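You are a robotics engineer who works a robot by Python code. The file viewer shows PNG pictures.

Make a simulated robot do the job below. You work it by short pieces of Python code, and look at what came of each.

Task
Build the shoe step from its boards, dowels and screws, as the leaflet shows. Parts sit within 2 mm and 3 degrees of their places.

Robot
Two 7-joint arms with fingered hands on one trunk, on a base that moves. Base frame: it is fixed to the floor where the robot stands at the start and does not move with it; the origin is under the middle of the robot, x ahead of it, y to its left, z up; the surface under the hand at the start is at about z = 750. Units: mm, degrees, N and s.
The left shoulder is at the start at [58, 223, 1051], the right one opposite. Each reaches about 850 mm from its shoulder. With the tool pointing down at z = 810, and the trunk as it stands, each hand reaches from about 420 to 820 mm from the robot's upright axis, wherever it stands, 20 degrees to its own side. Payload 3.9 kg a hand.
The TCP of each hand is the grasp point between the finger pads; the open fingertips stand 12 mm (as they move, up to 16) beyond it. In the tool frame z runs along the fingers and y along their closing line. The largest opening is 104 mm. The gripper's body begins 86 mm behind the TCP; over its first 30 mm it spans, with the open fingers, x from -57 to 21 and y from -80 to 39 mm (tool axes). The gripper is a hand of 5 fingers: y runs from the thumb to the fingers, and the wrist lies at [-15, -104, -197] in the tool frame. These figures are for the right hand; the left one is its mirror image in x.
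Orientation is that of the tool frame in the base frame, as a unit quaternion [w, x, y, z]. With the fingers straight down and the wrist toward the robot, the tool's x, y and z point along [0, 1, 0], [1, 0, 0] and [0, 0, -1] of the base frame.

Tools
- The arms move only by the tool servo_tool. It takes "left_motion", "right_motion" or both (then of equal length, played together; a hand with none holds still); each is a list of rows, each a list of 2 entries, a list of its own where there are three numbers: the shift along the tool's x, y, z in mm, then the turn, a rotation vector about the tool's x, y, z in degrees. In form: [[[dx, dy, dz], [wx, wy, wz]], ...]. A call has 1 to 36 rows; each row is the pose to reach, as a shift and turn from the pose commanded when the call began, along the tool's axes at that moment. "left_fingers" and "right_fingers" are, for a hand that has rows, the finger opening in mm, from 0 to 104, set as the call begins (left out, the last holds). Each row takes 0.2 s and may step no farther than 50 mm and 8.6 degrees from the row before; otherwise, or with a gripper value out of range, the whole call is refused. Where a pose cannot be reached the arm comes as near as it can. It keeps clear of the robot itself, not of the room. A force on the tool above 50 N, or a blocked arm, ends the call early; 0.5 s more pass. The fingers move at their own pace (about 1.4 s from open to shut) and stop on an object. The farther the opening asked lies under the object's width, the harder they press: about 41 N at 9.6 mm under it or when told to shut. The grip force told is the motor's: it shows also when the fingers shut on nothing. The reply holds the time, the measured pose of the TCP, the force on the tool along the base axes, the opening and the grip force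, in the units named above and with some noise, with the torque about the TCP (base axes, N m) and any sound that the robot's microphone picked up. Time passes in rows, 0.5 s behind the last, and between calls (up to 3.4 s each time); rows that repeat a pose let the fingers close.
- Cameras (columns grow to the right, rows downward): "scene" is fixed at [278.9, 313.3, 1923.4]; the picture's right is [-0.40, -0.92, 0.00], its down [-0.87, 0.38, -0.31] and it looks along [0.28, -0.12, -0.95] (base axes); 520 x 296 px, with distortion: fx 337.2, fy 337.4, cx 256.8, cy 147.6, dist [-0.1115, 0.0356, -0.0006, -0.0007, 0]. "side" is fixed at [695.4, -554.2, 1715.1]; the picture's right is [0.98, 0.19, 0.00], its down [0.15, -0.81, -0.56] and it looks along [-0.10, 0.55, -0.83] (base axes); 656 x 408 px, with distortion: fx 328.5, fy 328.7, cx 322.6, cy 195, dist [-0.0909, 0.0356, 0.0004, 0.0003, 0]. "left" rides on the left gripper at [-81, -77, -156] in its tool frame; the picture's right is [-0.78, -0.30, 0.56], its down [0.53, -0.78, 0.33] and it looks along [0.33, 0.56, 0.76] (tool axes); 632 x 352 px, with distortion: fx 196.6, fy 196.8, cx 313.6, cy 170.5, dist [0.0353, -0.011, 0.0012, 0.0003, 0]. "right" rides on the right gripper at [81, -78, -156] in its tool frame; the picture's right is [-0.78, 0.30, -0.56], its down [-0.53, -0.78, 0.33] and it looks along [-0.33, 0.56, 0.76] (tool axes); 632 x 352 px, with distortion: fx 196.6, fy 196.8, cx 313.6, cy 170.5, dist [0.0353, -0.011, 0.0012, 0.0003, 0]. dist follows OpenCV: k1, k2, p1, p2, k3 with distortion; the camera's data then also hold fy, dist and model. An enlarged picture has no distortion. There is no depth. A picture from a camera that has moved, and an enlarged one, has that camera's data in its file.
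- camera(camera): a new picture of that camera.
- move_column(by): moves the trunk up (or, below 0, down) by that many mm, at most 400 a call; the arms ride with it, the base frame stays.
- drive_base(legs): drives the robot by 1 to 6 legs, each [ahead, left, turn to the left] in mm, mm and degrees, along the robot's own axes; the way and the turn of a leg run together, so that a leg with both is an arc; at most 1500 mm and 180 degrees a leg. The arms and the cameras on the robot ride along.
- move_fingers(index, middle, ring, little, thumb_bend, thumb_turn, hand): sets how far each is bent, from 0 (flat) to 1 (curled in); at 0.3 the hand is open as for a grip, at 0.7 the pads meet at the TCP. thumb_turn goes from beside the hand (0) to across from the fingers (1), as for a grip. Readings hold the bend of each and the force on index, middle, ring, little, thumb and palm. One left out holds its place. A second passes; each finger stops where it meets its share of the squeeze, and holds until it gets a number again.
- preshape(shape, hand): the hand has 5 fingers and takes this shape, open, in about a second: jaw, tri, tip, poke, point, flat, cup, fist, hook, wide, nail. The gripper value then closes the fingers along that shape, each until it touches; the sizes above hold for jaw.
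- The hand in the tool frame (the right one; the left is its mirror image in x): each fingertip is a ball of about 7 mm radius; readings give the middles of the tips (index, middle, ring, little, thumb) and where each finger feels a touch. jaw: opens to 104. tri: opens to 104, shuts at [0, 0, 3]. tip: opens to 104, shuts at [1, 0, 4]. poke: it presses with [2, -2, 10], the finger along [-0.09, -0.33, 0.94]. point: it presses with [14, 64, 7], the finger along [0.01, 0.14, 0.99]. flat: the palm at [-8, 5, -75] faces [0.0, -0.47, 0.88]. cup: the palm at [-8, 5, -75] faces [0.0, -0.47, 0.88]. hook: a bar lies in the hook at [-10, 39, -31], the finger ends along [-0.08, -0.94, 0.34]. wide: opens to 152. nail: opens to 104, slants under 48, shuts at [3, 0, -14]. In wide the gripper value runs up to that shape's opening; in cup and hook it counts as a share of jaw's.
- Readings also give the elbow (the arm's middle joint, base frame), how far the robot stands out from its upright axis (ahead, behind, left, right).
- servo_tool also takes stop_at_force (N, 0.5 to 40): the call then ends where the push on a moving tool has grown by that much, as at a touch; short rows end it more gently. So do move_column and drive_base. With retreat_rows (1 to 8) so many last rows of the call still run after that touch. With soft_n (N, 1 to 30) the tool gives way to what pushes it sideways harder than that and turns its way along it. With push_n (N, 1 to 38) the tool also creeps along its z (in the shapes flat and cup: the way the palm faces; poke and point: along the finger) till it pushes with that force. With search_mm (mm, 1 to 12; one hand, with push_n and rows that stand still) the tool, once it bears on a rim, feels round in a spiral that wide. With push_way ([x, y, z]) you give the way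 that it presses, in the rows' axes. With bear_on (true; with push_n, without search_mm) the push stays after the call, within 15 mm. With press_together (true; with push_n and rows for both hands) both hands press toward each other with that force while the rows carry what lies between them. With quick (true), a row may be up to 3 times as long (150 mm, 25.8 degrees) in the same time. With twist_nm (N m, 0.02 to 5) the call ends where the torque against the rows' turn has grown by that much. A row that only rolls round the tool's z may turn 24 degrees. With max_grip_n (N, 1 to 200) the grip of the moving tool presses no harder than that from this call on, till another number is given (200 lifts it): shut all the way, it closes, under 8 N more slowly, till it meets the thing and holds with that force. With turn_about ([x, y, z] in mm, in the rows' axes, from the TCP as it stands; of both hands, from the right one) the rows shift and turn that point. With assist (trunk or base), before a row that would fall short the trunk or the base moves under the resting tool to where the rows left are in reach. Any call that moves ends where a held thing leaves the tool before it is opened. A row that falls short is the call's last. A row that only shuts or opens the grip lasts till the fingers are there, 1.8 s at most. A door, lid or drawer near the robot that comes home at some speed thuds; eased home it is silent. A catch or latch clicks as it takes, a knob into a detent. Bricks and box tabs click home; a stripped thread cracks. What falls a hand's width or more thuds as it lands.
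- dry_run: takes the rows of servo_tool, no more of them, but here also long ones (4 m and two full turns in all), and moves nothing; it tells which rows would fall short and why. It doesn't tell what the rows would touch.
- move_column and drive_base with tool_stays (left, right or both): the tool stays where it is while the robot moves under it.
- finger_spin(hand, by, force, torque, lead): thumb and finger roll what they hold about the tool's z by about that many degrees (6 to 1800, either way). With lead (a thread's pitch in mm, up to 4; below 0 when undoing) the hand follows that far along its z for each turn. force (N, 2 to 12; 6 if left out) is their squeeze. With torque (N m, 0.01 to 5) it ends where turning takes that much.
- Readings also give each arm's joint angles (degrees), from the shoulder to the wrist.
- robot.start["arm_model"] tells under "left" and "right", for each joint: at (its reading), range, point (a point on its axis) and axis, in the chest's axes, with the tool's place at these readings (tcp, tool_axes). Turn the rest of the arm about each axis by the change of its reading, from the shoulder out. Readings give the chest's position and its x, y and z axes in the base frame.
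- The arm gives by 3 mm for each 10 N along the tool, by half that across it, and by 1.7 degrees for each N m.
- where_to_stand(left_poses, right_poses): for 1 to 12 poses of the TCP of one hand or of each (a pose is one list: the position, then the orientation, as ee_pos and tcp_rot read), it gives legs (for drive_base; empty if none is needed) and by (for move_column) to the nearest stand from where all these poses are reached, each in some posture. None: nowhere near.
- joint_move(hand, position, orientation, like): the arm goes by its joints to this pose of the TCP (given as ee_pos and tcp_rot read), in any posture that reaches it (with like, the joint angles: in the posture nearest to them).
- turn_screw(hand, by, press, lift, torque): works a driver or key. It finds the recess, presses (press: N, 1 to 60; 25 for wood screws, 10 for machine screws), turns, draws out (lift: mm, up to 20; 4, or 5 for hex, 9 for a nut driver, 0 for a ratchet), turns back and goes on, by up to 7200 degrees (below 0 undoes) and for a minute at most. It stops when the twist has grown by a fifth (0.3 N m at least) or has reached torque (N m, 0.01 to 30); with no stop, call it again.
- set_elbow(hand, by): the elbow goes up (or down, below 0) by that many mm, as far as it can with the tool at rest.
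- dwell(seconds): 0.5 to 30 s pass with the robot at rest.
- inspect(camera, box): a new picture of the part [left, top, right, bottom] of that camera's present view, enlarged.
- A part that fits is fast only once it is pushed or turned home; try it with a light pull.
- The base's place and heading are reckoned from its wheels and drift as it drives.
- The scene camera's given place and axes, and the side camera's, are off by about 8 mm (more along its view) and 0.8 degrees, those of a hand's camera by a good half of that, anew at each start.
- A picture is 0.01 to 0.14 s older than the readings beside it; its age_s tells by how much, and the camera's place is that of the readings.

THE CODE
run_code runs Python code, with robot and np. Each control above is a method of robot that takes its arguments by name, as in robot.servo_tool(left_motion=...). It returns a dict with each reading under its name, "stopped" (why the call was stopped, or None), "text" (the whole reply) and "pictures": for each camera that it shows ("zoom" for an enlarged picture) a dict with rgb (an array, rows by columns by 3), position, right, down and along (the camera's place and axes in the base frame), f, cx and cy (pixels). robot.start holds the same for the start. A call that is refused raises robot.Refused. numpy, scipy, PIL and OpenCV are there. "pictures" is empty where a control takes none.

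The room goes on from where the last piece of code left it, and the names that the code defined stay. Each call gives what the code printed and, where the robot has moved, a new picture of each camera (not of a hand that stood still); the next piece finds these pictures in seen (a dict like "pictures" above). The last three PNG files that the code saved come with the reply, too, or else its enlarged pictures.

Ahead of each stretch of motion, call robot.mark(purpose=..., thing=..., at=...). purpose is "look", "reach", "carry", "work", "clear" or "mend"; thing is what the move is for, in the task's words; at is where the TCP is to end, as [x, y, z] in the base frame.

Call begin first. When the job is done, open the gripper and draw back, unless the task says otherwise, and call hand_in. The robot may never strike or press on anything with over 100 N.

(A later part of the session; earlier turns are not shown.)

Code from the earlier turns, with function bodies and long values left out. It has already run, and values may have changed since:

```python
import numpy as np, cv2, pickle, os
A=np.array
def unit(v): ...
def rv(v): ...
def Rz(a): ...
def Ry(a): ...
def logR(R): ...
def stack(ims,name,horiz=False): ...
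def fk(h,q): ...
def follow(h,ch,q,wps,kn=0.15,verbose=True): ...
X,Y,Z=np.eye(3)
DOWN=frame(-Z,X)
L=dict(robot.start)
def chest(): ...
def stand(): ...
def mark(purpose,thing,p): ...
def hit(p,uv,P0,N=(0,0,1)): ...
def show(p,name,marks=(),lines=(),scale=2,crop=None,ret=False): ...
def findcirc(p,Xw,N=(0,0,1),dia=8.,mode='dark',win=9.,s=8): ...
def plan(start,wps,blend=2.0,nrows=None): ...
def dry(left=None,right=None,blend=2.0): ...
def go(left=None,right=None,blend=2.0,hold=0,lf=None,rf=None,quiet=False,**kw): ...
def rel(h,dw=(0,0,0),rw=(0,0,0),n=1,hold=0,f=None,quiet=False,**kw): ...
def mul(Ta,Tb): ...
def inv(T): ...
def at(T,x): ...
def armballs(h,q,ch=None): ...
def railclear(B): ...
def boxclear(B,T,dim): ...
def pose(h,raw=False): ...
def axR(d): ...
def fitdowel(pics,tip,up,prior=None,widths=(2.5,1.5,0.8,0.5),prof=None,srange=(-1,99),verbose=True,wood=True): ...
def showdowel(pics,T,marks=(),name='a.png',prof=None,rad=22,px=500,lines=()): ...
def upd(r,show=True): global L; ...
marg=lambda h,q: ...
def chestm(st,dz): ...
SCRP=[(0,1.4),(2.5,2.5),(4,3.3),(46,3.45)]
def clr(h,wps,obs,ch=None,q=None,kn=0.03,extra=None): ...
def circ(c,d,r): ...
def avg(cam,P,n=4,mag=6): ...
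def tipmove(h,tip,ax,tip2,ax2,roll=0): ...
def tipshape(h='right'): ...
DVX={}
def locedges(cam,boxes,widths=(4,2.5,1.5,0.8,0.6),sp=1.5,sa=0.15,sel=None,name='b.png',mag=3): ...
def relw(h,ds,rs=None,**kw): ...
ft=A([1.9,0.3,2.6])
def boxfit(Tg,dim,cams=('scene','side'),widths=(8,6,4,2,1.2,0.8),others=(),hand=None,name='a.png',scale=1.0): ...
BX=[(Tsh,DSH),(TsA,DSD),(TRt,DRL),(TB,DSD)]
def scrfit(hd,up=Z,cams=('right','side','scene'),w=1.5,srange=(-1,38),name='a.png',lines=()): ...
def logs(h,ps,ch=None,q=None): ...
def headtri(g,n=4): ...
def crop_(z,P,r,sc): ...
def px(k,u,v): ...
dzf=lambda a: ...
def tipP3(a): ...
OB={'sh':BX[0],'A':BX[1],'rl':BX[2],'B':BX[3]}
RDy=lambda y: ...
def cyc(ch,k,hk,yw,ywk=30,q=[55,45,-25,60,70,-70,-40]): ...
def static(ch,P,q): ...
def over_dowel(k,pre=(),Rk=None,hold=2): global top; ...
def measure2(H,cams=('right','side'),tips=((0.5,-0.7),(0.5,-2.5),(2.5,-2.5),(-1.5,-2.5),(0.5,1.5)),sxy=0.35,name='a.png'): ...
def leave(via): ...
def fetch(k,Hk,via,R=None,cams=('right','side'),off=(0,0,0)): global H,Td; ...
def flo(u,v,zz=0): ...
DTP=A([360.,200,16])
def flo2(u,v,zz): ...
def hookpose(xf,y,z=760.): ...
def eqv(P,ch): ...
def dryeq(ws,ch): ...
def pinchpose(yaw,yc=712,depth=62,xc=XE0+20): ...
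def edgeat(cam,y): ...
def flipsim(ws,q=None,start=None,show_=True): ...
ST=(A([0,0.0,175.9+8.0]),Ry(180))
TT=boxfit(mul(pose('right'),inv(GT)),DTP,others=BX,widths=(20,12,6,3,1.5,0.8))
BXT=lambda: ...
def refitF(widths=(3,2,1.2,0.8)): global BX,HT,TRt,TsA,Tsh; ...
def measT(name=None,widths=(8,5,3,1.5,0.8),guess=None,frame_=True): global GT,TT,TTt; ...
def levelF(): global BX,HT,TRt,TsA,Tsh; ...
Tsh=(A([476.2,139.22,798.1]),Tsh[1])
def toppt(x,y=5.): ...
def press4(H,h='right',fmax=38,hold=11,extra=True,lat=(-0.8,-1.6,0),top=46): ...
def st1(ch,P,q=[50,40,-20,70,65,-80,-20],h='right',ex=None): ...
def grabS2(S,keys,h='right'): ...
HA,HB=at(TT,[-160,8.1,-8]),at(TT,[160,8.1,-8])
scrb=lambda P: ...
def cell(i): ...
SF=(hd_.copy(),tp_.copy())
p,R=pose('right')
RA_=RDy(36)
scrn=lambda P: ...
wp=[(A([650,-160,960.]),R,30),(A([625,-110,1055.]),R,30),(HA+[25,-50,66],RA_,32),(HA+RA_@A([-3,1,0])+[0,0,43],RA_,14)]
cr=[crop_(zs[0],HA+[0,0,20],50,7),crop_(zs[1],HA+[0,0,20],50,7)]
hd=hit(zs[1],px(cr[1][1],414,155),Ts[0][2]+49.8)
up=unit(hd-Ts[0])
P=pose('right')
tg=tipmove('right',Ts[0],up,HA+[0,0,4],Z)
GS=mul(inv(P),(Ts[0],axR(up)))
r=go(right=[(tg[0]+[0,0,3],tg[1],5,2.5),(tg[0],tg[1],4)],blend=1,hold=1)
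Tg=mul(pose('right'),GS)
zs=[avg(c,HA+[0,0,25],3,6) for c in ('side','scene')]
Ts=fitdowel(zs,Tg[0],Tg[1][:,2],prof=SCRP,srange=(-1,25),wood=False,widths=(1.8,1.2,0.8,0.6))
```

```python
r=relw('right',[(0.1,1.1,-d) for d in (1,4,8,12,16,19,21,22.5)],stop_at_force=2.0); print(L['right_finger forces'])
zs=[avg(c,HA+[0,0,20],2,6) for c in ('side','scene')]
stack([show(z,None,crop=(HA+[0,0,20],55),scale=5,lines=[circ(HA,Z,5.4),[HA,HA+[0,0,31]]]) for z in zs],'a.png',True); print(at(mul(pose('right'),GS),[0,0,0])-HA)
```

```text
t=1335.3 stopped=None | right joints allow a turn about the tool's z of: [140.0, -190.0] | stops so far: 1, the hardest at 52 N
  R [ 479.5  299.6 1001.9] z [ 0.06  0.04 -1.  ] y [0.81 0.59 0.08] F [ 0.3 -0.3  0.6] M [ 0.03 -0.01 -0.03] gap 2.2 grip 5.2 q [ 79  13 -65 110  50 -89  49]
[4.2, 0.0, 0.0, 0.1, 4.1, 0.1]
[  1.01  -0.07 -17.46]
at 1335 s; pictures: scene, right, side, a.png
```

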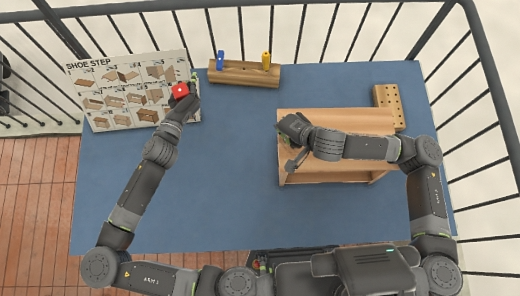

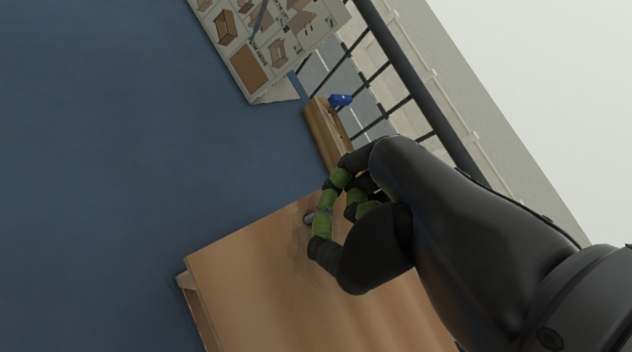

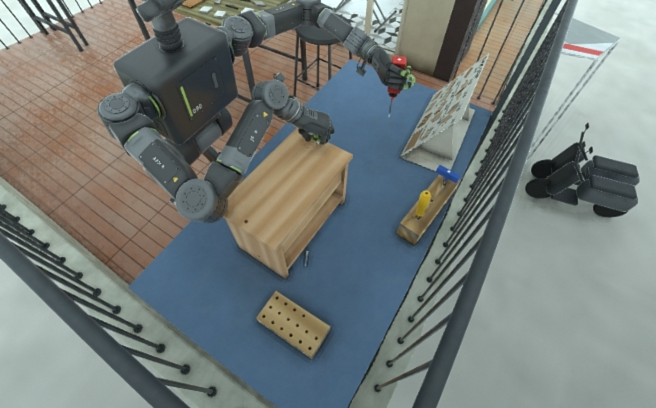

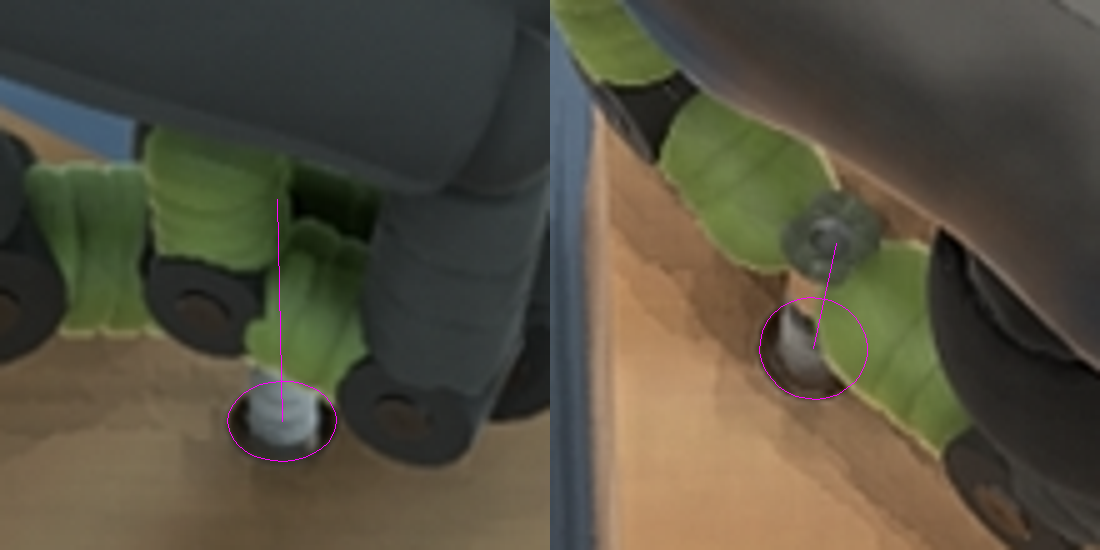

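```python
ch=chest(); q0=L['right_joint angles']
OBb={'blk':((A([664.5,-130.4,773.3]),np.eye(3)),A([180,90,46.]))}
def full(ch,P,q=q0,obs=None,ex=None,h='right'):
    w,log=follow(h,ch,q,[P]*6,0.03,verbose=False); q=log[-1]; f=fk(h,q); e=np.linalg.norm(ch[0]+ch[1]@f[0]-P[0]); B=armballs(h,q,ch)
    return 'e%.0f m%.0f rail%.0f tab%.0f'%(e,marg(h,q),railclear(B),min(c[2]-r_-750 for c,r_ in B[1:])),{k:round(boxclear(B[1:]+(ex(P) if ex else []),*v)) for k,v in (obs or {}).items()},q.round().astype(int).tolist()
qd=[48,40,-20,65,70,-70,-45]
for yaw,pit in ((60,45),(60,60),(75,45),(75,60),(90,45),(90,60),(75,15),(90,15),(100,15)):
    R=Rz(yaw)@Ry(-pit)@DOWN
    print(yaw,pit,full(ch,(A([505,-40,845.]),R),qd,{**OBb,'B':OB['B'],'top':OB['top']}),full(ch,(A([480,130,845.]),R),qd))
```

```text
60 45 ('e0 m45 rail108 tab61', {'blk': 81, 'B': 8, 'top': 41}, [10, 33, 9, 90, 110, -70, -75]) ('e0 m35 rail192 tab36', {}, [7, 26, -10, 109, 91, -48, -61])
60 60 ('e0 m38 rail99 tab38', {'blk': 76, 'B': 19, 'top': 57}, [11, 24, 15, 81, 118, -77, -87]) ('e0 m38 rail250 tab13', {}, [3, 15, -1, 101, 107, -56, -83])
75 45 ('e0 m30 rail90 tab83', {'blk': 75, 'B': 7, 'top': 41}, [22, 36, 0, 76, 115, -85, -83]) ('e0 m46 rail197 tab43', {}, [16, 25, -11, 98, 102, -65, -70])
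75 60 ('e0 m23 rail81 tab48', {'blk': 67, 'B': 19, 'top': 57}, [22, 29, 7, 65, 122, -92, -90]) ('e0 m40 rail238 tab23', {}, [13, 17, -3, 89, 113, -72, -85])
90 45 ('e0 m16 rail87 tab103', {'blk': 70, 'B': 4, 'top': 39}, [36, 37, -12, 59, 119, -99, -91]) ('e0 m35 rail199 tab62', {}, [26, 25, -16, 85, 109, -80, -78])
90 60 ('e0 m7 rail77 tab48', {'blk': 45, 'B': 16, 'top': 55}, [37, 31, -7, 45, 124, -108, -97]) ('e0 m29 rail231 tab45', {}, [24, 19, -9, 75, 118, -86, -87])
75 15 ('e0 m36 rail98 tab115', {'blk': 86, 'B': -24, 'top': 19}, [31, 47, -17, 90, 97, -79, -62]) ('e0 m38 rail157 tab98', {}, [33, 35, -30, 106, 78, -70, -38])
90 15 ('e0 m26 rail89 tab115', {'blk': 86, 'B': -28, 'top': 19}, [41, 46, -26, 80, 103, -89, -75]) ('e0 m37 rail165 tab112', {}, [40, 33, -33, 97, 89, -78, -54])
100 15 ('e0 m20 rail96 tab115', {'blk': 87, 'B': -31, 'top': 19}, [48, 44, -33, 73, 106, -95, -84]) ('e0 m31 rail173 tab115', {}, [45, 32, -37, 90, 95, -84, -63])
at 1335 s; pictures: none, as the robot has not moved
```

```python
RPp=Rz(68)@Ry(-52)@DOWN; ud=Rz(98)@X
PB=A([508,-29.8,845.]); print(at(inv(Tsh),PB))
p,R=pose('right')
ppre=PB-ud*(45+7)-RPp@ft
wp=[(p+[0,0,0.6],R,0.25),(p+[0,0,50],R,20),(A([490,120,1075.]),Rz(48)@Ry(-15)@DOWN),(A([505,-85,1040.]),Rz(60)@Ry(-32)@DOWN),(ppre+[0,-15,70],RPp),(ppre,RPp,30)]
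clr('right',wp,{**OB,**OBb},extra=tipshape()); r=dry(right=wp)
ps=plan(pose('right'),wp); print([q.round().astype(int).tolist() for q in logs('right',ps)[::4]])
```

```text
[-167.78  -37.53   46.76]
  err 0.0 marg 10 {'sh': 64, 'A': 11, 'rl': 58, 'B': 36, 'top': -5, 'blk': 58} rail 15 end [ 22  48 -14  68 141 -75 -97]
rows 22 every row is in reach
right fingertips at the last pose, as now bent (base frame): [[440.0, -275.0, 859.0], [423.0, -313.0, 878.0], [430.0, -329.0, 881.0], [436.0, -341.0, 883.0], [434.0, -285.0, 846.0]]
[[84, 15, -70, 110, 53, -84, 52], [89, 15, -70, 109, 58, -85, 53], [88, 41, -63, 120, 71, -72, 34], [69, 72, -50, 115, 106, -49, -17], [35, 75, -34, 91, 154, -56, -83], [22, 50, -16, 69, 143, -74, -97]]
at 1335 s; pictures: scene, side
```

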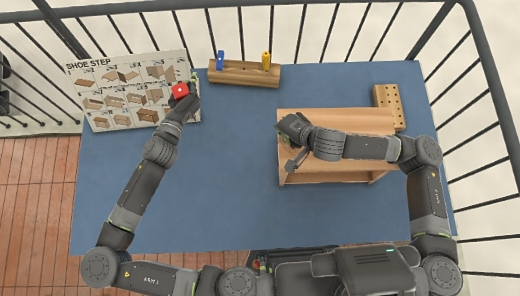

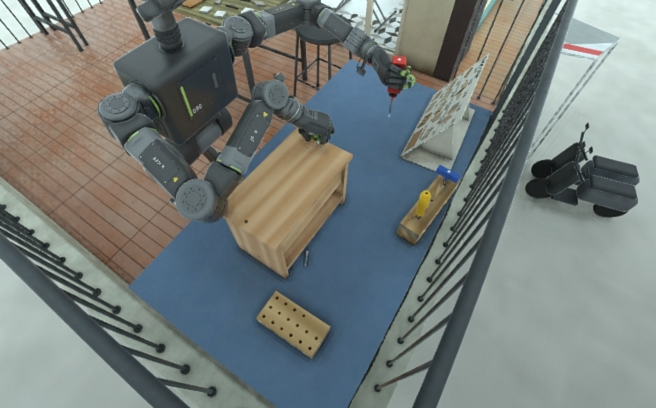

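```python
ppre=PB-ud*(32+7)-RPp@ft
def rails(h,wps,**kw):
    ps=plan(pose(h),wps,**kw); lg=logs(h,ps); print('   rail',[round(railclear(armballs(h,q))) for q in lg]); print('   marg',[round(marg(h,q)) for q in lg])
for v1,v2,v3 in (((540,110,1060,40,5),(600,-70,1020,45,15),(545,-85,900,60,40)),((530,110,1060,36,0),(610,-50,1020,36,5),(560,-80,890,52,30)),((560,130,1050,36,5),(640,-20,1000,40,15),(580,-75,880,55,35))):
    wp=[(p+[0,0,0.6],R,0.25),(p+[0,0,45],R,20)]+[(A(v[:3],float),Rz(v[3])@Ry(-v[4])@DOWN) for v in (v1,v2,v3)]+[(ppre,RPp,30)]
    clr('right',wp[1:],{**OB,**OBb},extra=lambda P:tipshape()(P)[2:]); rails('right',wp)
```

```text
err 0.0 marg 21 {'sh': 53, 'A': 11, 'rl': 44, 'B': 23, 'top': -5, 'blk': 60} rail 25 end [ 21  49 -17  71 143 -72 -97]
   rail [259, 259, 260, 263, 267, 254, 223, 191, 164, 141, 119, 98, 82, 71, 59, 44, 31, 25, 32, 51, 60, 59]
   marg [31, 31, 31, 31, 30, 31, 33, 33, 34, 35, 37, 40, 43, 48, 52, 53, 40, 28, 22, 21, 20, 22]
  err 0.0 marg 18 {'sh': 53, 'A': 11, 'rl': 37, 'B': 18, 'top': -5, 'blk': 60} rail 24 end [ 22  51 -20  71 146 -71 -99]
   rail [259, 259, 259, 262, 267, 259, 234, 206, 181, 160, 141, 123, 109, 99, 87, 68, 48, 34, 25, 25, 35, 53, 61, 59]
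   marg [31, 31, 31, 31, 30, 30, 32, 33, 34, 35, 37, 40, 44, 46, 50, 51, 50, 50, 36, 26, 21, 20, 20, 21]
  err 0.0 marg 22 {'sh': 53, 'A': 11, 'rl': 39, 'B': 19, 'top': -5, 'blk': 55} rail 38 end [ 21  48 -15  71 142 -72 -97]
   rail [259, 259, 260, 262, 267, 257, 230, 201, 177, 155, 133, 113, 98, 86, 69, 50, 38, 40, 50, 63, 62, 59]
   marg [31, 31, 31, 31, 30, 31, 33, 35, 36, 39, 41, 44, 48, 53, 55, 55, 45, 33, 27, 25, 23, 24]
at 1335 s; pictures: none, as the robot has not moved
```

```python
mark('clear','screw',p+[0,0,45])
r=dry(right=wp)
if 'every row' in r['text']:
    r=go(right=wp,rf=30); print('rail',railclear(armballs('right',L['right_joint angles'])))
    mark('mend','shoe step: push it clear of the fallen screw',PB+ud*152)
    if not r['stopped']:
        r=upd(robot.preshape(shape='poke',hand='right'),False)
        Hd,_=headtri(HA+[0,0,31]); print(Hd-HA)
        print(at(pose('right'),L['right_fingertips'])[0]-PB)
```

```text
rows 22 every row is in reach
right fingertips at the last pose, as now bent (base frame): [[443.0, -263.0, 859.0], [426.0, -300.0, 878.0], [433.0, -317.0, 881.0], [439.0, -328.0, 883.0], [437.0, -272.0, 846.0]]
t=1341.9 stopped=None | right joints allow a turn about the tool's z of: [70.0, -100.0] | stops so far: 1, the hardest at 52 N
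  R [513.1 -70.6 844.9] z [ 0.29  0.73 -0.61] y [0.23 0.57 0.79] F [ 0.1 -0.4  0.5] M [0.01 0.04 0.06] gap 30.2 grip 0.2 q [ 20  46 -11  71 138 -74 -95]
rail 58.852876436042834
  head [ 474.07  302.09 1021.22] [(np.float64(9.94), 0.03), (np.float64(10.05), 0.08)] miss [0.03, 0.03]
[ 0.13  2.69 31.14]
[  5.66 -34.93   0.75]
at 1344 s; pictures: scene, right, side, 6037_zoom.png, 6038_zoom.png, 6039_zoom.png
```

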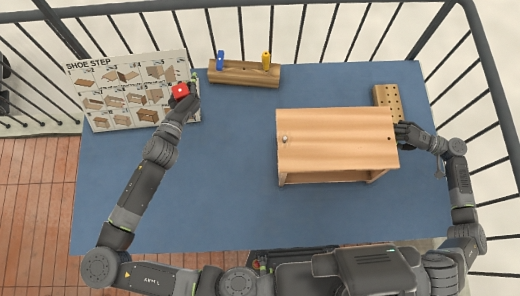

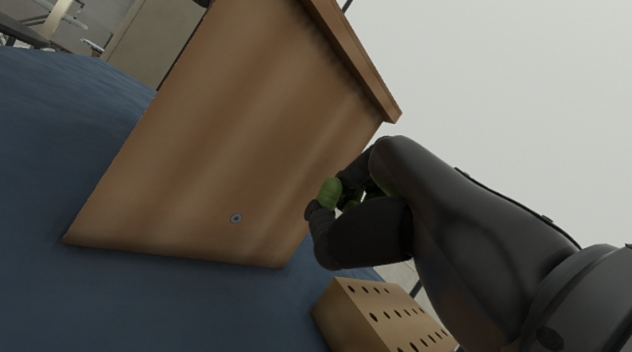

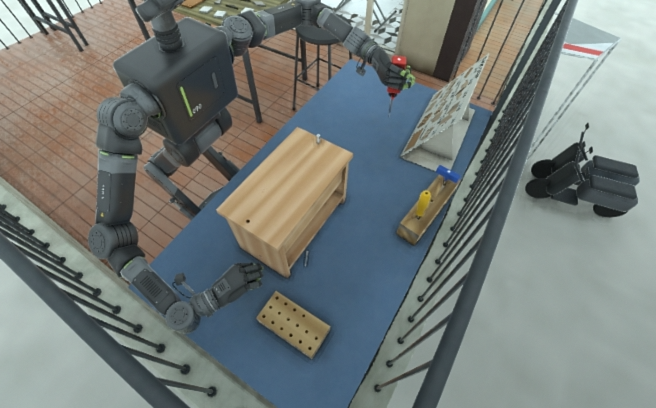

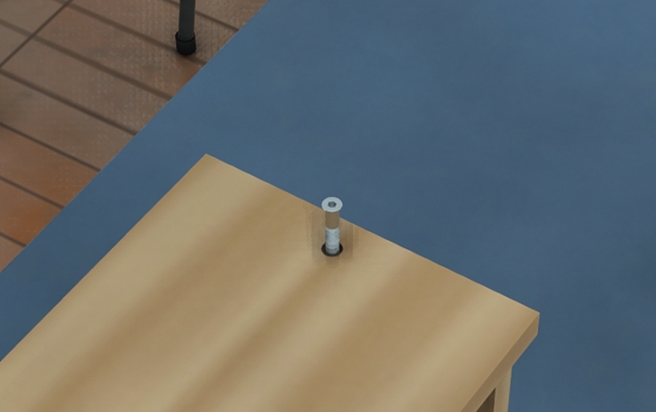

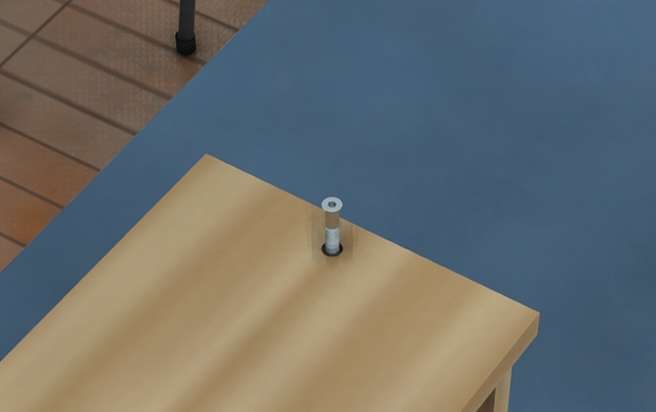

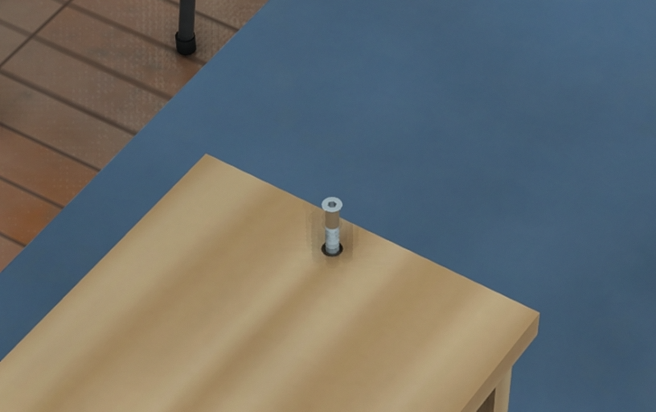

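```python
e=measT(frame_=False,guess=TT); T_before=TT
r=relw('right',[ud*d for d in (12,22,28,33,38,45,54,64,74,84,92,96)],max_grip_n=200)
print(L['right_finger forces'],L['right_fingertips'][0])
g=(TT[0]+ud*60,TT[1]); TT=boxfit(g,DTP,others=[],name=None,widths=(10,6,3,1.5,0.8)); print(TT[0]-T_before[0],logR(TT[1]@T_before[1].T))
```

```text
asm [477.95 141.79 982.16] sd [0.01 0.01 0.02 0.01 0.01 0.  ] [('scene', 381, 349), ('side', 415, 387)]
  top [1.44 2.57 0.03] [0.03 0.07 0.73] {'Ab': [-0.6, 3.2, 0.1], 'Af': [-0.6, 1.9, 0.2], 'Bb': [3.5, 3.1, -0.1], 'Bf': [3.4, 1.8, 0.0]} grip [211.2 -40.5 137.1]
t=1346.4 stopped=None | right joints allow a turn about the tool's z of: [80.0, -120.0] | stops so far: 1, the hardest at 52 N
  R [500.8  19.6 845.3] z [ 0.3   0.73 -0.62] y [0.24 0.57 0.79] F [ 0.1 -9.5 -0.1] M [-0.07  0.02 -0.01] gap 0.0 grip 0.1 q [ 15  43 -14  87 133 -59 -90]
[10.3, 0.0, 0.0, 0.0, 0.1, 0.0] [2.6, -2.4, 2.1]
asm [471.44 195.66 982.09] sd [0.01 0.02 0.02 0.01 0.01 0.  ] [('scene', 382, 377), ('side', 410, 368)]
[-6.51 53.88 -0.07] [-0.01 -0.08  0.07]
at 1346 s; pictures: scene, right, side, 6065_zoom.png, 6066_zoom.png, 6067_zoom.png
```

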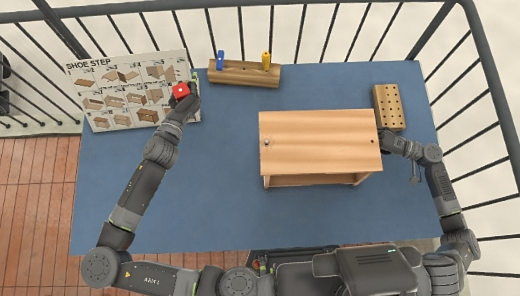

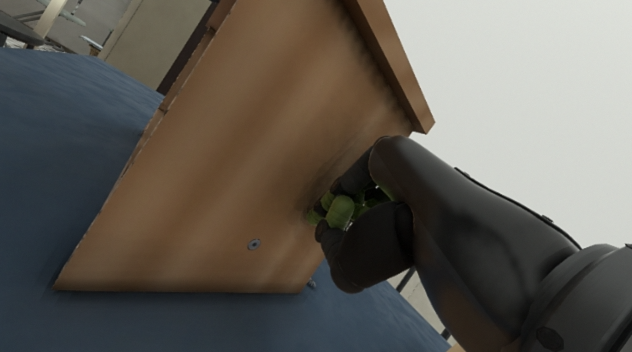

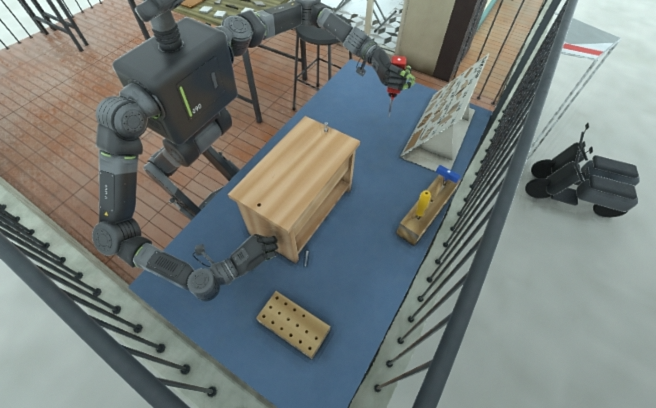

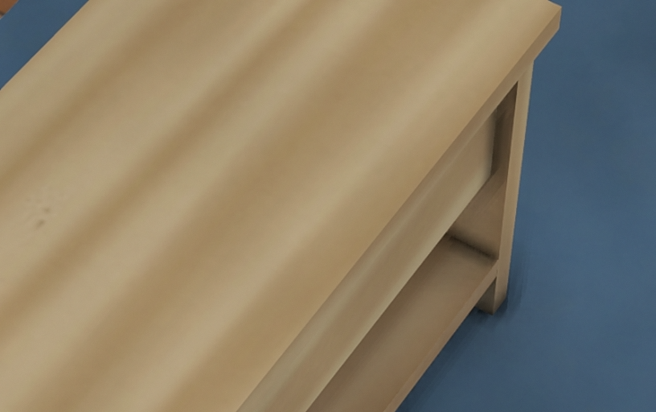

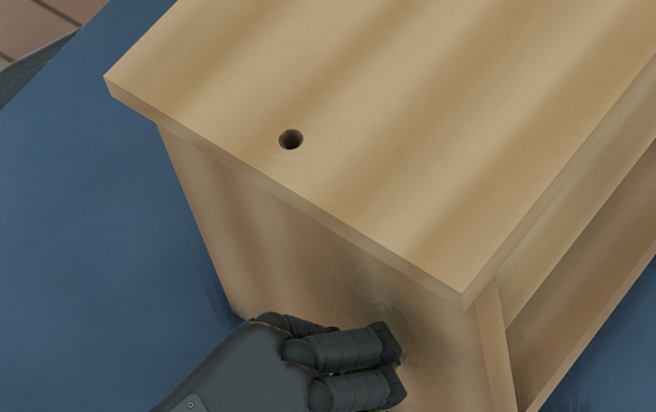

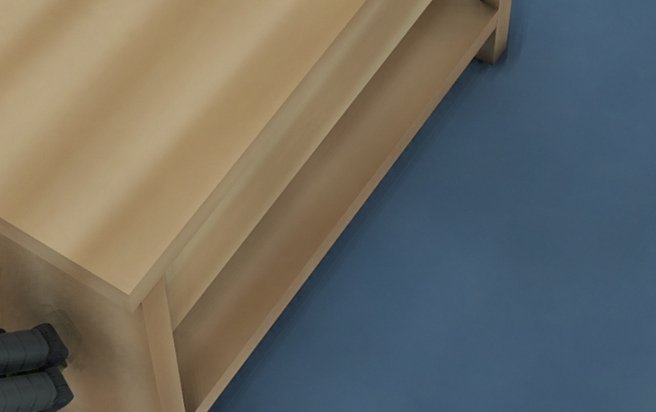

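```python
r=relw('right',[ud*d for d in (6,18,32,46,60,74,86,95,99)]+[ud*d+[0,0,z_] for d,z_ in ((90,0),(72,3),(50,8),(40,12))])
g=(TT[0]+ud*98,TT[1]); TT=boxfit(g,DTP,others=[],name=None,widths=(10,6,3,1.5,0.8)); print(TT[0]-T_before[0],logR(TT[1]@T_before[1].T))
Tsh=mul(TT,inv(ST)); levelF(); refitF(); levelF(); e=measT(frame_=False,guess=TT)
def updOB():
    global HA,HB
    OB.update(sh=BX[0],A=BX[1],rl=BX[2],B=BX[3],top=(TT,DTP)); HA,HB=at(TT,[-160,8.1,-8]),at(TT,[160,8.1,-8]); print('holes',HA.round(1),HB.round(1))
updOB()
zs=[avg(c,(SF[0]+SF[1])/2,3,6) for c in ('side','scene')]
TSC=fitdowel(zs,SF[1],unit(SF[0]-SF[1]),prof=SCRP,srange=(-1,43),wood=False,widths=(3,1.8,1.0,0.6),prior=lambda t:A([(at(t,[0,0,4])[2]-753.7)/0.2,(t[1][2,2]-0.033)/0.005]))
showdowel(zs,TSC,prof=SCRP,rad=55)
```

```text
t=1349.5 stopped=None | right joints allow a turn about the tool's z of: [80.0, -130.0] | stops so far: 1, the hardest at 52 N
  R [492.8  65.7 856. ] z [ 0.29  0.73 -0.61] y [0.23 0.57 0.79] F [-0.   0.3  0.7] M [ 0.03  0.01 -0.02] gap 0.0 grip 0.1 q [ 14  42 -17  94 130 -52 -86]
asm [458.9  295.2  982.18] sd [0.01 0.01 0.02 0.01 0.01 0.  ] [('scene', 378, 373), ('side', 412, 375)]
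[-19.06 153.41   0.02] [-0.   -0.05  0.13]
asm [458.97 295.21 797.99] sd [0.01 0.02 0.04 0.01 0.01 0.  ] [('scene', 348, 293), ('side', 515, 460)]
  frame moved [ 0.13 -0.08 -0.29] [-0.1  -0.2  -0.04]
asm [458.92 295.21 982.18] sd [0.01 0.01 0.02 0.01 0.01 0.  ] [('scene', 378, 372), ('side', 411, 376)]
  top [-0.05  0.    0.29] [0.02 0.03 0.03] {'Ab': [-0.1, 0.0, 0.3], 'Af': [-0.1, -0.0, 0.4], 'Bb': [0.0, 0.0, 0.2], 'Bf': [0.0, -0.0, 0.3]} grip [228.8 -38.7 126.1]
holes [454.2 455.3 990.2] [447.5 135.4 990.1]
dowel tip [592.76  33.62 753.59] up [-0.46  0.89  0.04] sd [0.04 0.05 0.1  0.08 0.47] [('side', 142, 81), ('scene', 68, 36)]
at 1350 s; pictures: scene, right, side, a.png
```

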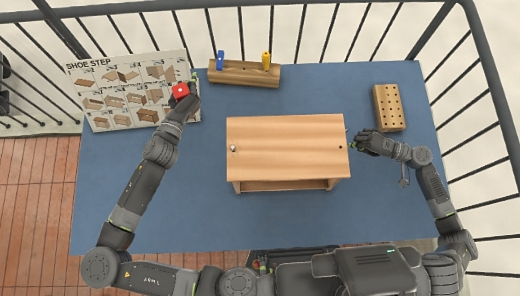

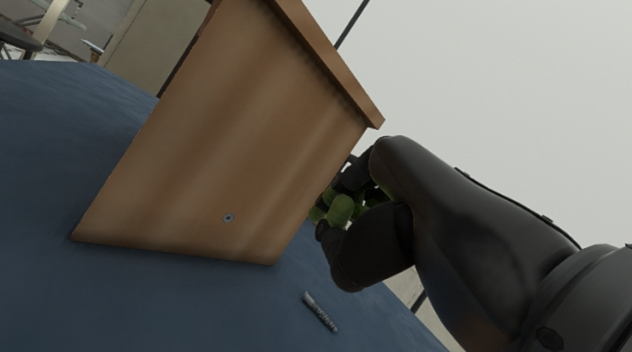

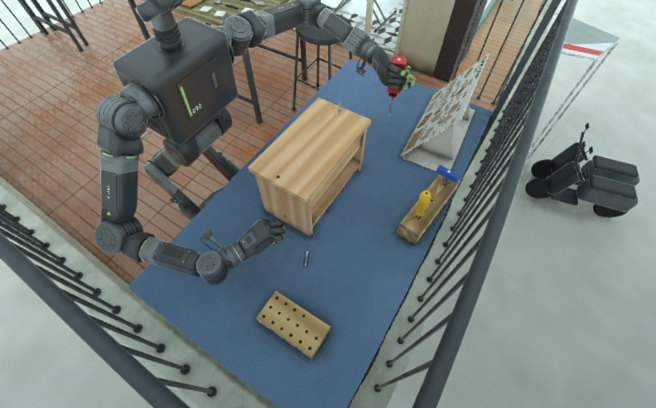

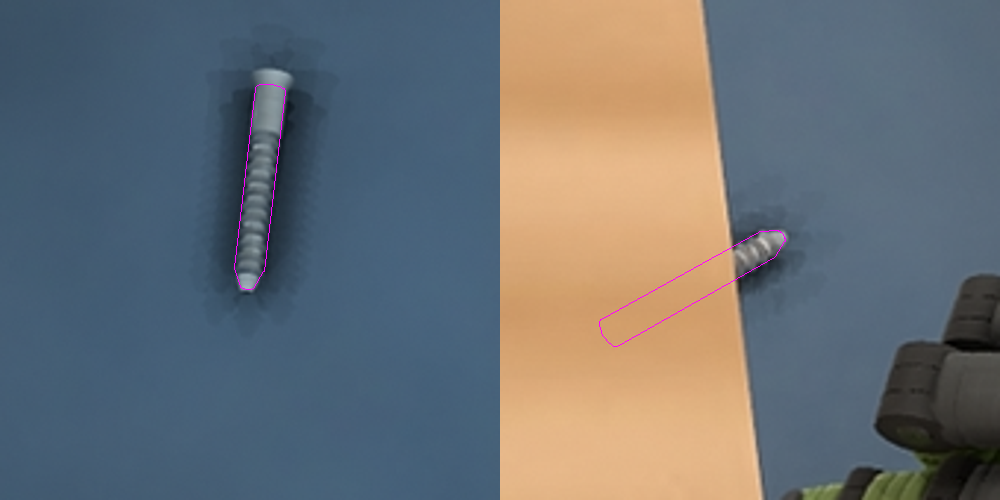

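```python
ua=unit([*TSC[1][:2,2],0]); PS=at(TSC,[0,0,32]); yw=np.degrees(np.arctan2(ua[1],ua[0]))-90; print(yw,PS)
def pickR(beta,dy=-3):
    R=RDy(yw+dy); return rv(np.cross(ua,Z)*beta)@R
Rk_=pickR(12); print(Rk_.round(2), 'z should lean toward head',Rk_[:,2]@ua)
if Rk_[:,2]@ua<0: pickR=lambda beta,dy=-3:rv(-np.cross(ua,Z)*beta)@RDy(yw+dy)
Rk_=pickR(12); NPc=A([3,-2,-11.]); Pk=(PS-Rk_@NPc,Rk_); GSg=mul(inv(Pk),TSC)
nailb=lambda P:[(at(P,c),r) for c,r in (([3,16,-15],8),([5,34,-19],10),([2,-20,-15],8),([1,-44,-22],11),([0,-40,-55],13),([0,-28,-85],17),([-11,20,-38],10),([-28,20,-43],10),([-43,20,-52],10))]
print(full(chest(),Pk,L['right_joint angles'],{**OB,**OBb},nailb))
def inspose(G,hd,h):
    """hand pose with the screw upright, its tip h over the B hole, tool z at heading hd"""
    u=G[1][:,2]; zt=unit(Z-u*u[2]); B0=np.stack([u,zt,np.cross(u,zt)],1); zw=Rz(hd)@X; R=np.stack([Z,zw,np.cross(Z,zw)],1)@B0.T
    return HB+[0,0,h]-R@G[0],R
for st in (stand(),(40,300,0),(40,380,0),(84,390,0)):
  ch=chestm(st,70)
  for hd in (70,88,105):
    print(np.round(st),hd,full(ch,inspose(GSg,hd,-12),[0,30,-10,110,60,-20,-40],{k:OB[k] for k in ('top','B')},nailb))
```

```text
27.053480687117656 [578.22  62.1  754.75]
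[[-0.4   0.91 -0.09]
 [ 0.89  0.41  0.19]
 [ 0.21 -0.01 -0.98]] z should lean toward head 0.20791169081775931
('e0 m58 rail120 tab8', {'sh': 70, 'A': 340, 'rl': 44, 'B': 21, 'top': 41, 'blk': 68}, [48, 40, -58, 86, 59, -49, 16])
[ 38. 221.  -0.] 70 ('e0 m7 rail315 tab-11', {'top': -14, 'B': -2}, [-5, 3, -3, 137, 50, -40, 63])
[ 38. 221.  -0.] 88 ('e0 m16 rail244 tab-0', {'top': -15, 'B': -2}, [3, 16, -1, 128, 80, -45, 52])
[ 38. 221.  -0.] 105 ('e0 m27 rail217 tab14', {'top': -20, 'B': -7}, [13, 21, -3, 117, 101, -57, 42])
[ 40 300   0] 70 ('e0 m9 rail311 tab7', {'top': -14, 'B': -2}, [-8, 17, 10, 135, 70, -36, 60])
[ 40 300   0] 88 ('e0 m20 rail256 tab27', {'top': -15, 'B': -2}, [-1, 28, 9, 124, 101, -44, 43])
[ 40 300   0] 105 ('e0 m32 rail248 tab34', {'top': -20, 'B': -7}, [9, 30, 6, 112, 115, -62, 36])
[ 40 380   0] 70 ('e0 m15 rail293 tab65', {'top': -14, 'B': -2}, [-15, 36, 18, 129, 102, -25, 44])
[ 40 380   0] 88 ('e0 m28 rail281 tab49', {'top': -15, 'B': -2}, [-4, 34, 19, 116, 117, -51, 34])
[ 40 380   0] 105 ('e0 m38 rail257 tab55', {'top': -20, 'B': -7}, [8, 36, 14, 104, 126, -70, 30])
[ 84 390   0] 70 ('e0 m10 rail323 tab68', {'top': -14, 'B': -2}, [-25, 31, 27, 134, 109, -30, 38])
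[ 84 390   0] 88 ('e0 m22 rail281 tab53', {'top': -15, 'B': -2}, [-13, 33, 27, 122, 121, -54, 32])
[ 84 390   0] 105 ('e0 m34 rail257 tab56', {'top': -20, 'B': -7}, [-1, 37, 21, 110, 129, -71, 30])
at 1350 s; pictures: none, as the robot has not moved
```

```python
PS=at(TSC,[0,0,40]); Rk_=pickR(11)
NPo=A([2.8,-1.9,-14.9]); cen=A([PS[0],PS[1],750.3+7.3])
# tips' middle sits a little toward the screw's tip, as the hand leans
cen=cen-ua*0.7; pk_=cen-Rk_@NPo
mark('mend','screw',pk_)
wp=[(A([540,20,850.]),Rz(45)@Ry(-25)@DOWN),(pk_+[4,-14,75],Rk_)]
clr('right',wp,{**OB,**OBb},extra=tipshape()); r=dry(right=wp)
if 'every row' in r['text']:
    r=go(right=wp,quiet=True); r=upd(robot.preshape(shape='nail',hand='right'),False)
    wp=[(pk_+[0,0,20],Rk_,9)]; clr('right',wp,{**OB,**OBb},extra=nailb)
    r=go(right=wp,rf=18,hold=2,max_grip_n=5); print(L['right_fingertips'])
    zr=avg('right',PS,2,4); zd=avg('side',PS,2,6); P=pose('right'); tips=at(P,L['right_fingertips'])[[0,4]]
    showdowel([zr,zd],TSC,prof=SCRP,rad=55,marks=list(tips)+[PS],px=700)
```

```text
err 0.0 marg 37 {'sh': 72, 'A': 345, 'rl': 54, 'B': 27, 'top': 13, 'blk': 97} rail 62 end [ 44  36 -39  93  55 -67  13]
rows 12 every row is in reach
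right fingertips at the last pose, as now bent (base frame): [[562.0, -167.0, 816.0], [558.0, -188.0, 863.0], [556.0, -205.0, 868.0], [554.0, -218.0, 873.0], [558.0, -172.0, 860.0]]
  err 0.0 marg 51 {'sh': 59, 'A': 331, 'rl': 37, 'B': 11, 'top': 10, 'blk': 86} rail 110 end [ 47  39 -53  89  55 -54  18]
t=1356.0 stopped=None | right joints allow a turn about the tool's z of: [160.0, -100.0] | stops so far: 1, the hardest at 52 N
  R [576.4  69.9 761.4] z [-0.08  0.17 -0.98] y [ 0.91  0.41 -0.01] F [ 0.1 -0.3 -0.9] M [-0.02 -0.02  0.01] gap 18.9 grip 0.1 q [ 46  38 -52  90  54 -55  18]
[[2.9, 15.6, -13.8], [-8.7, -4.0, -46.6], [-24.7, -7.5, -54.6], [-36.2, -7.5, -61.8], [2.3, -16.8, -14.7]]
at 1356 s; pictures: scene, right, side, a.png
```

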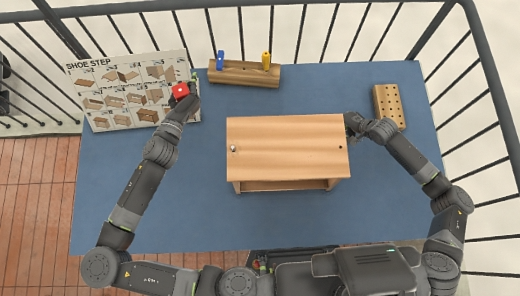

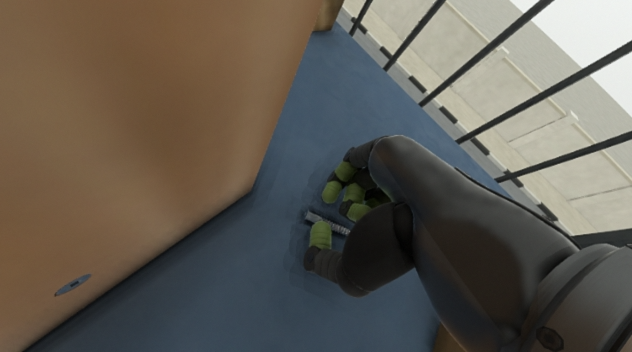

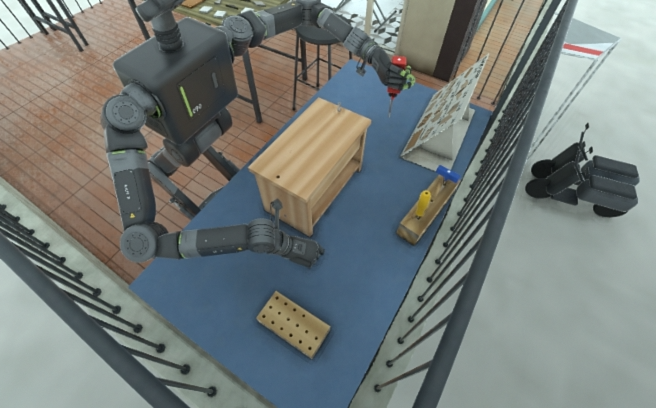

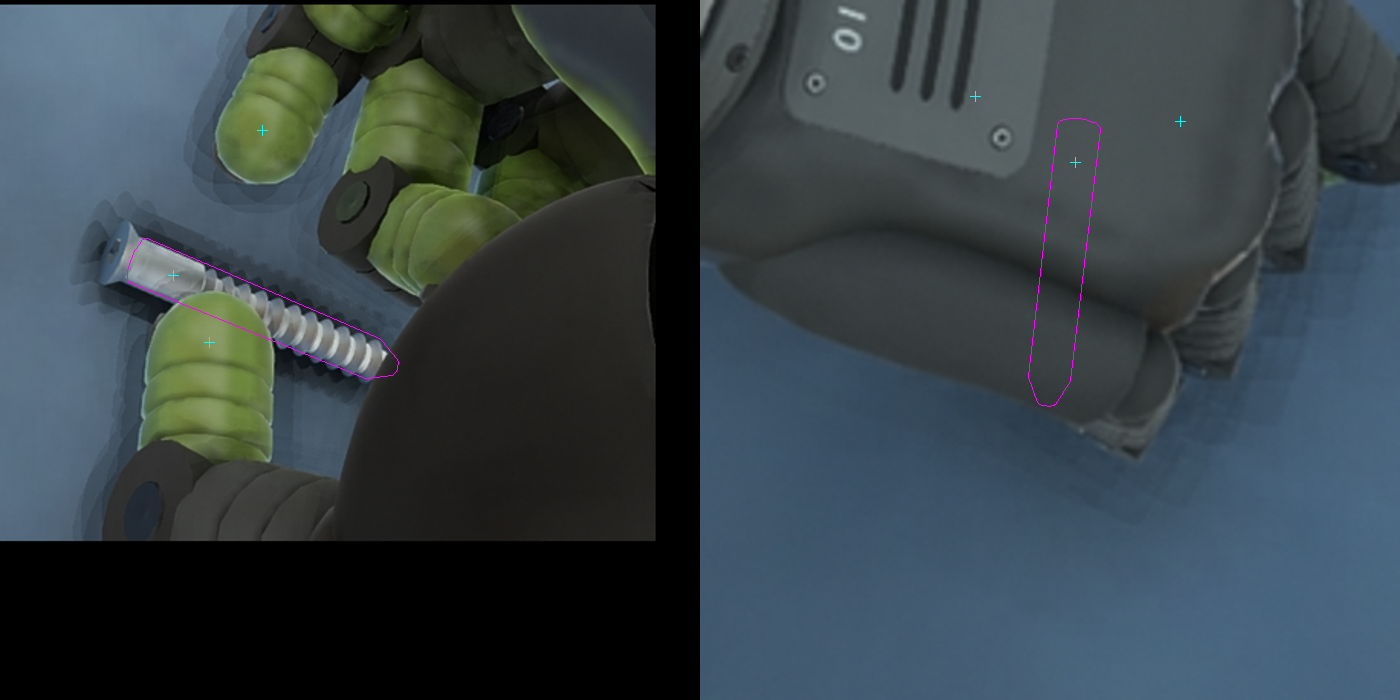

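```python
p,R=pose('right'); NPo=A([2.8,-1.3,-14.5]); e=cen+[0,0,3]-at((p,R),NPo); print(e)
go(right=[(p+e*[1,1,0.6],R,9),(p+e,R,7)],blend=1,quiet=True)
p,R=pose('right'); way=[float(v) for v in R.T@(-Z)]
r=rel('right',n=1,hold=5,push_n=3,push_way=way); P=pose('right'); tips=at(P,L['right_fingertips'])[[0,4]]
print((tips-PS).round(2),L['right_finger forces'],L.get('right_touch'))
zr=avg('right',PS,2,4); showdowel([zr],TSC,prof=SCRP,rad=45,marks=list(tips)+[PS],px=800)
```

```text
[ -0.38  -0.88 -15.62]
t=1358.5 stopped=None | right joints allow a turn about the tool's z of: [150.0, -90.0] | stops so far: 1, the hardest at 52 N
  R [575.2  69.1 743.3] z [-0.09  0.17 -0.98] y [ 0.91  0.41 -0.01] F [-0.4 -1.5  4.2] M [-0.01  0.02 -0.01] gap 18.2 grip 0.2 q [ 45  38 -52  87  54 -53  16]
[[ 14.99   6.51   2.12]
 [-14.3   -7.32   3.36]] [1.4, 0.0, 0.1, 0.0, 2.9, 0.0] [[1.0, 17.6, -7.1], None, None, None, [-2.1, -15.0, -7.8]]
at 1359 s; pictures: scene, right, side, a.png
```

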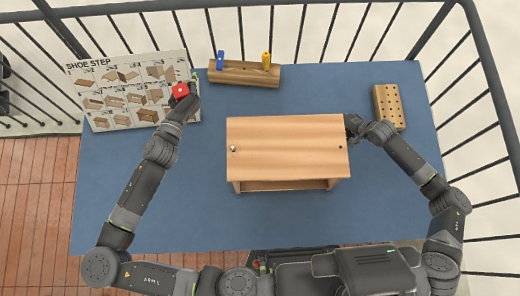

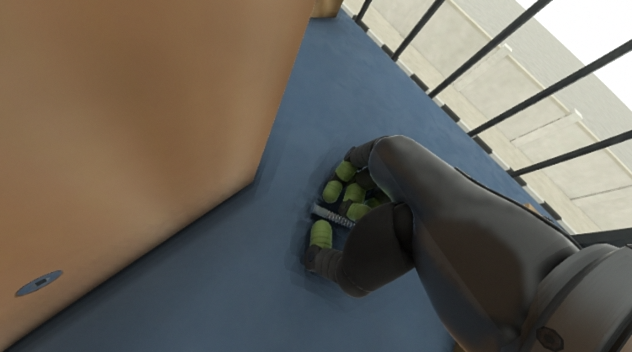

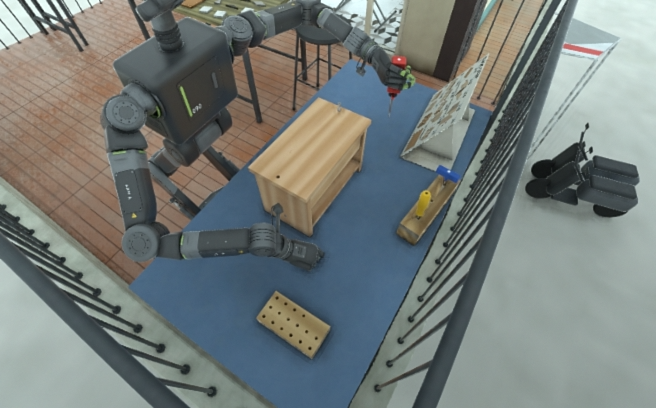

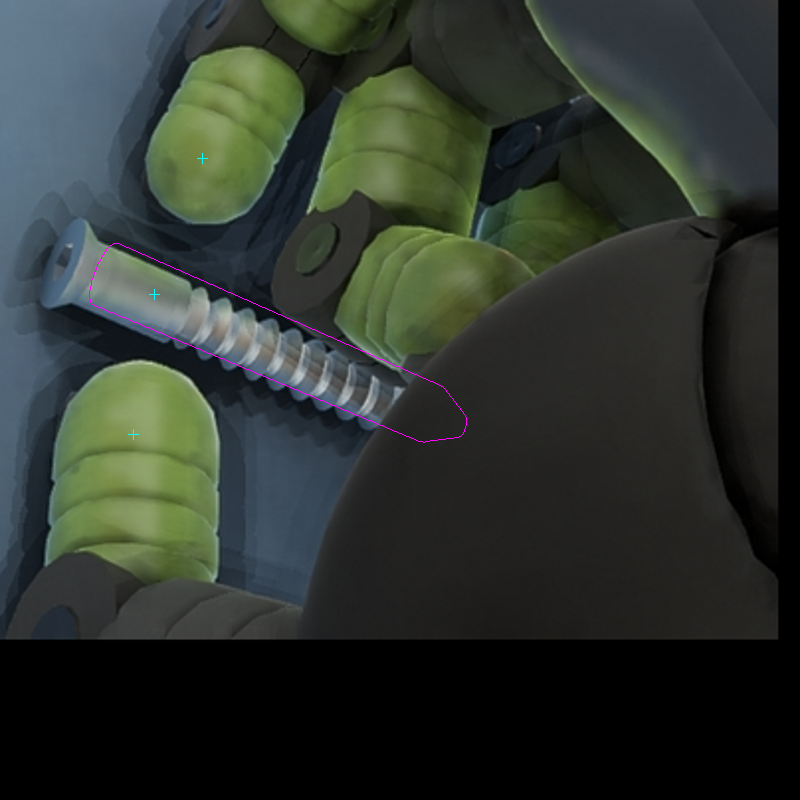

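```python
r=rel('right',n=1,hold=5,f=0,max_grip_n=5,push_n=3,push_way=way); print(L['right_finger forces'],L.get('right_touch'),L['right_fingertips'])
zr0=avg('right',PS,1,4)
ok=L['right_finger forces'][0]>1.2 and L['right_finger forces'][4]>1.2
if ok:
    r=relw('right',[(0,0,3),(0,-1,10),(0,-2,18),(0,-3,25)]); print(L['right_finger forces'],L.get('right_touch'))
zr=avg('right',PS+[0,0,22],2,4); stack([show(zr0,None,scale=1.3),show(zr,None,scale=1.3)],'a.png',True)
```

```text
t=1360.3 stopped=None | right joints allow a turn about the tool's z of: [150.0, -90.0] | stops so far: 1, the hardest at 52 N
  R [574.9  69.4 742.9] z [-0.09  0.17 -0.98] y [ 0.91  0.41 -0.02] F [-0.2  0.2  0.1] M [ 0.   -0.01  0.  ] gap 3.0 grip 5.4 q [ 45  38 -52  87  54 -53  16]
[3.1, 0.1, 0.1, 0.0, 2.8, 0.0] [[3.1, 0.6, -13.8], None, None, None, [2.4, -4.4, -13.2]] [[3.7, 6.5, -13.8], [-8.0, -4.1, -52.3], [-24.8, -6.9, -61.4], [-36.3, -6.7, -67.3], [1.9, -11.3, -15.4]]
t=1361.5 stopped=None | right joints allow a turn about the tool's z of: [160.0, -100.0] | stops so far: 1, the hardest at 52 N
  R [575.5  65.9 765.3] z [-0.09  0.17 -0.98] y [ 0.91  0.41 -0.02] F [ 0.4 -0.5 -0.4] M [-0.02 -0.03  0.  ] gap 2.1 grip 5.5 q [ 46  39 -52  90  56 -56  17]
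[3.5, 0.0, 0.1, 0.0, 2.8, 0.0] [[3.4, 1.5, -12.4], None, None, None, [2.0, -5.1, -13.8]]
at 1362 s; pictures: scene, right, side, a.png
```

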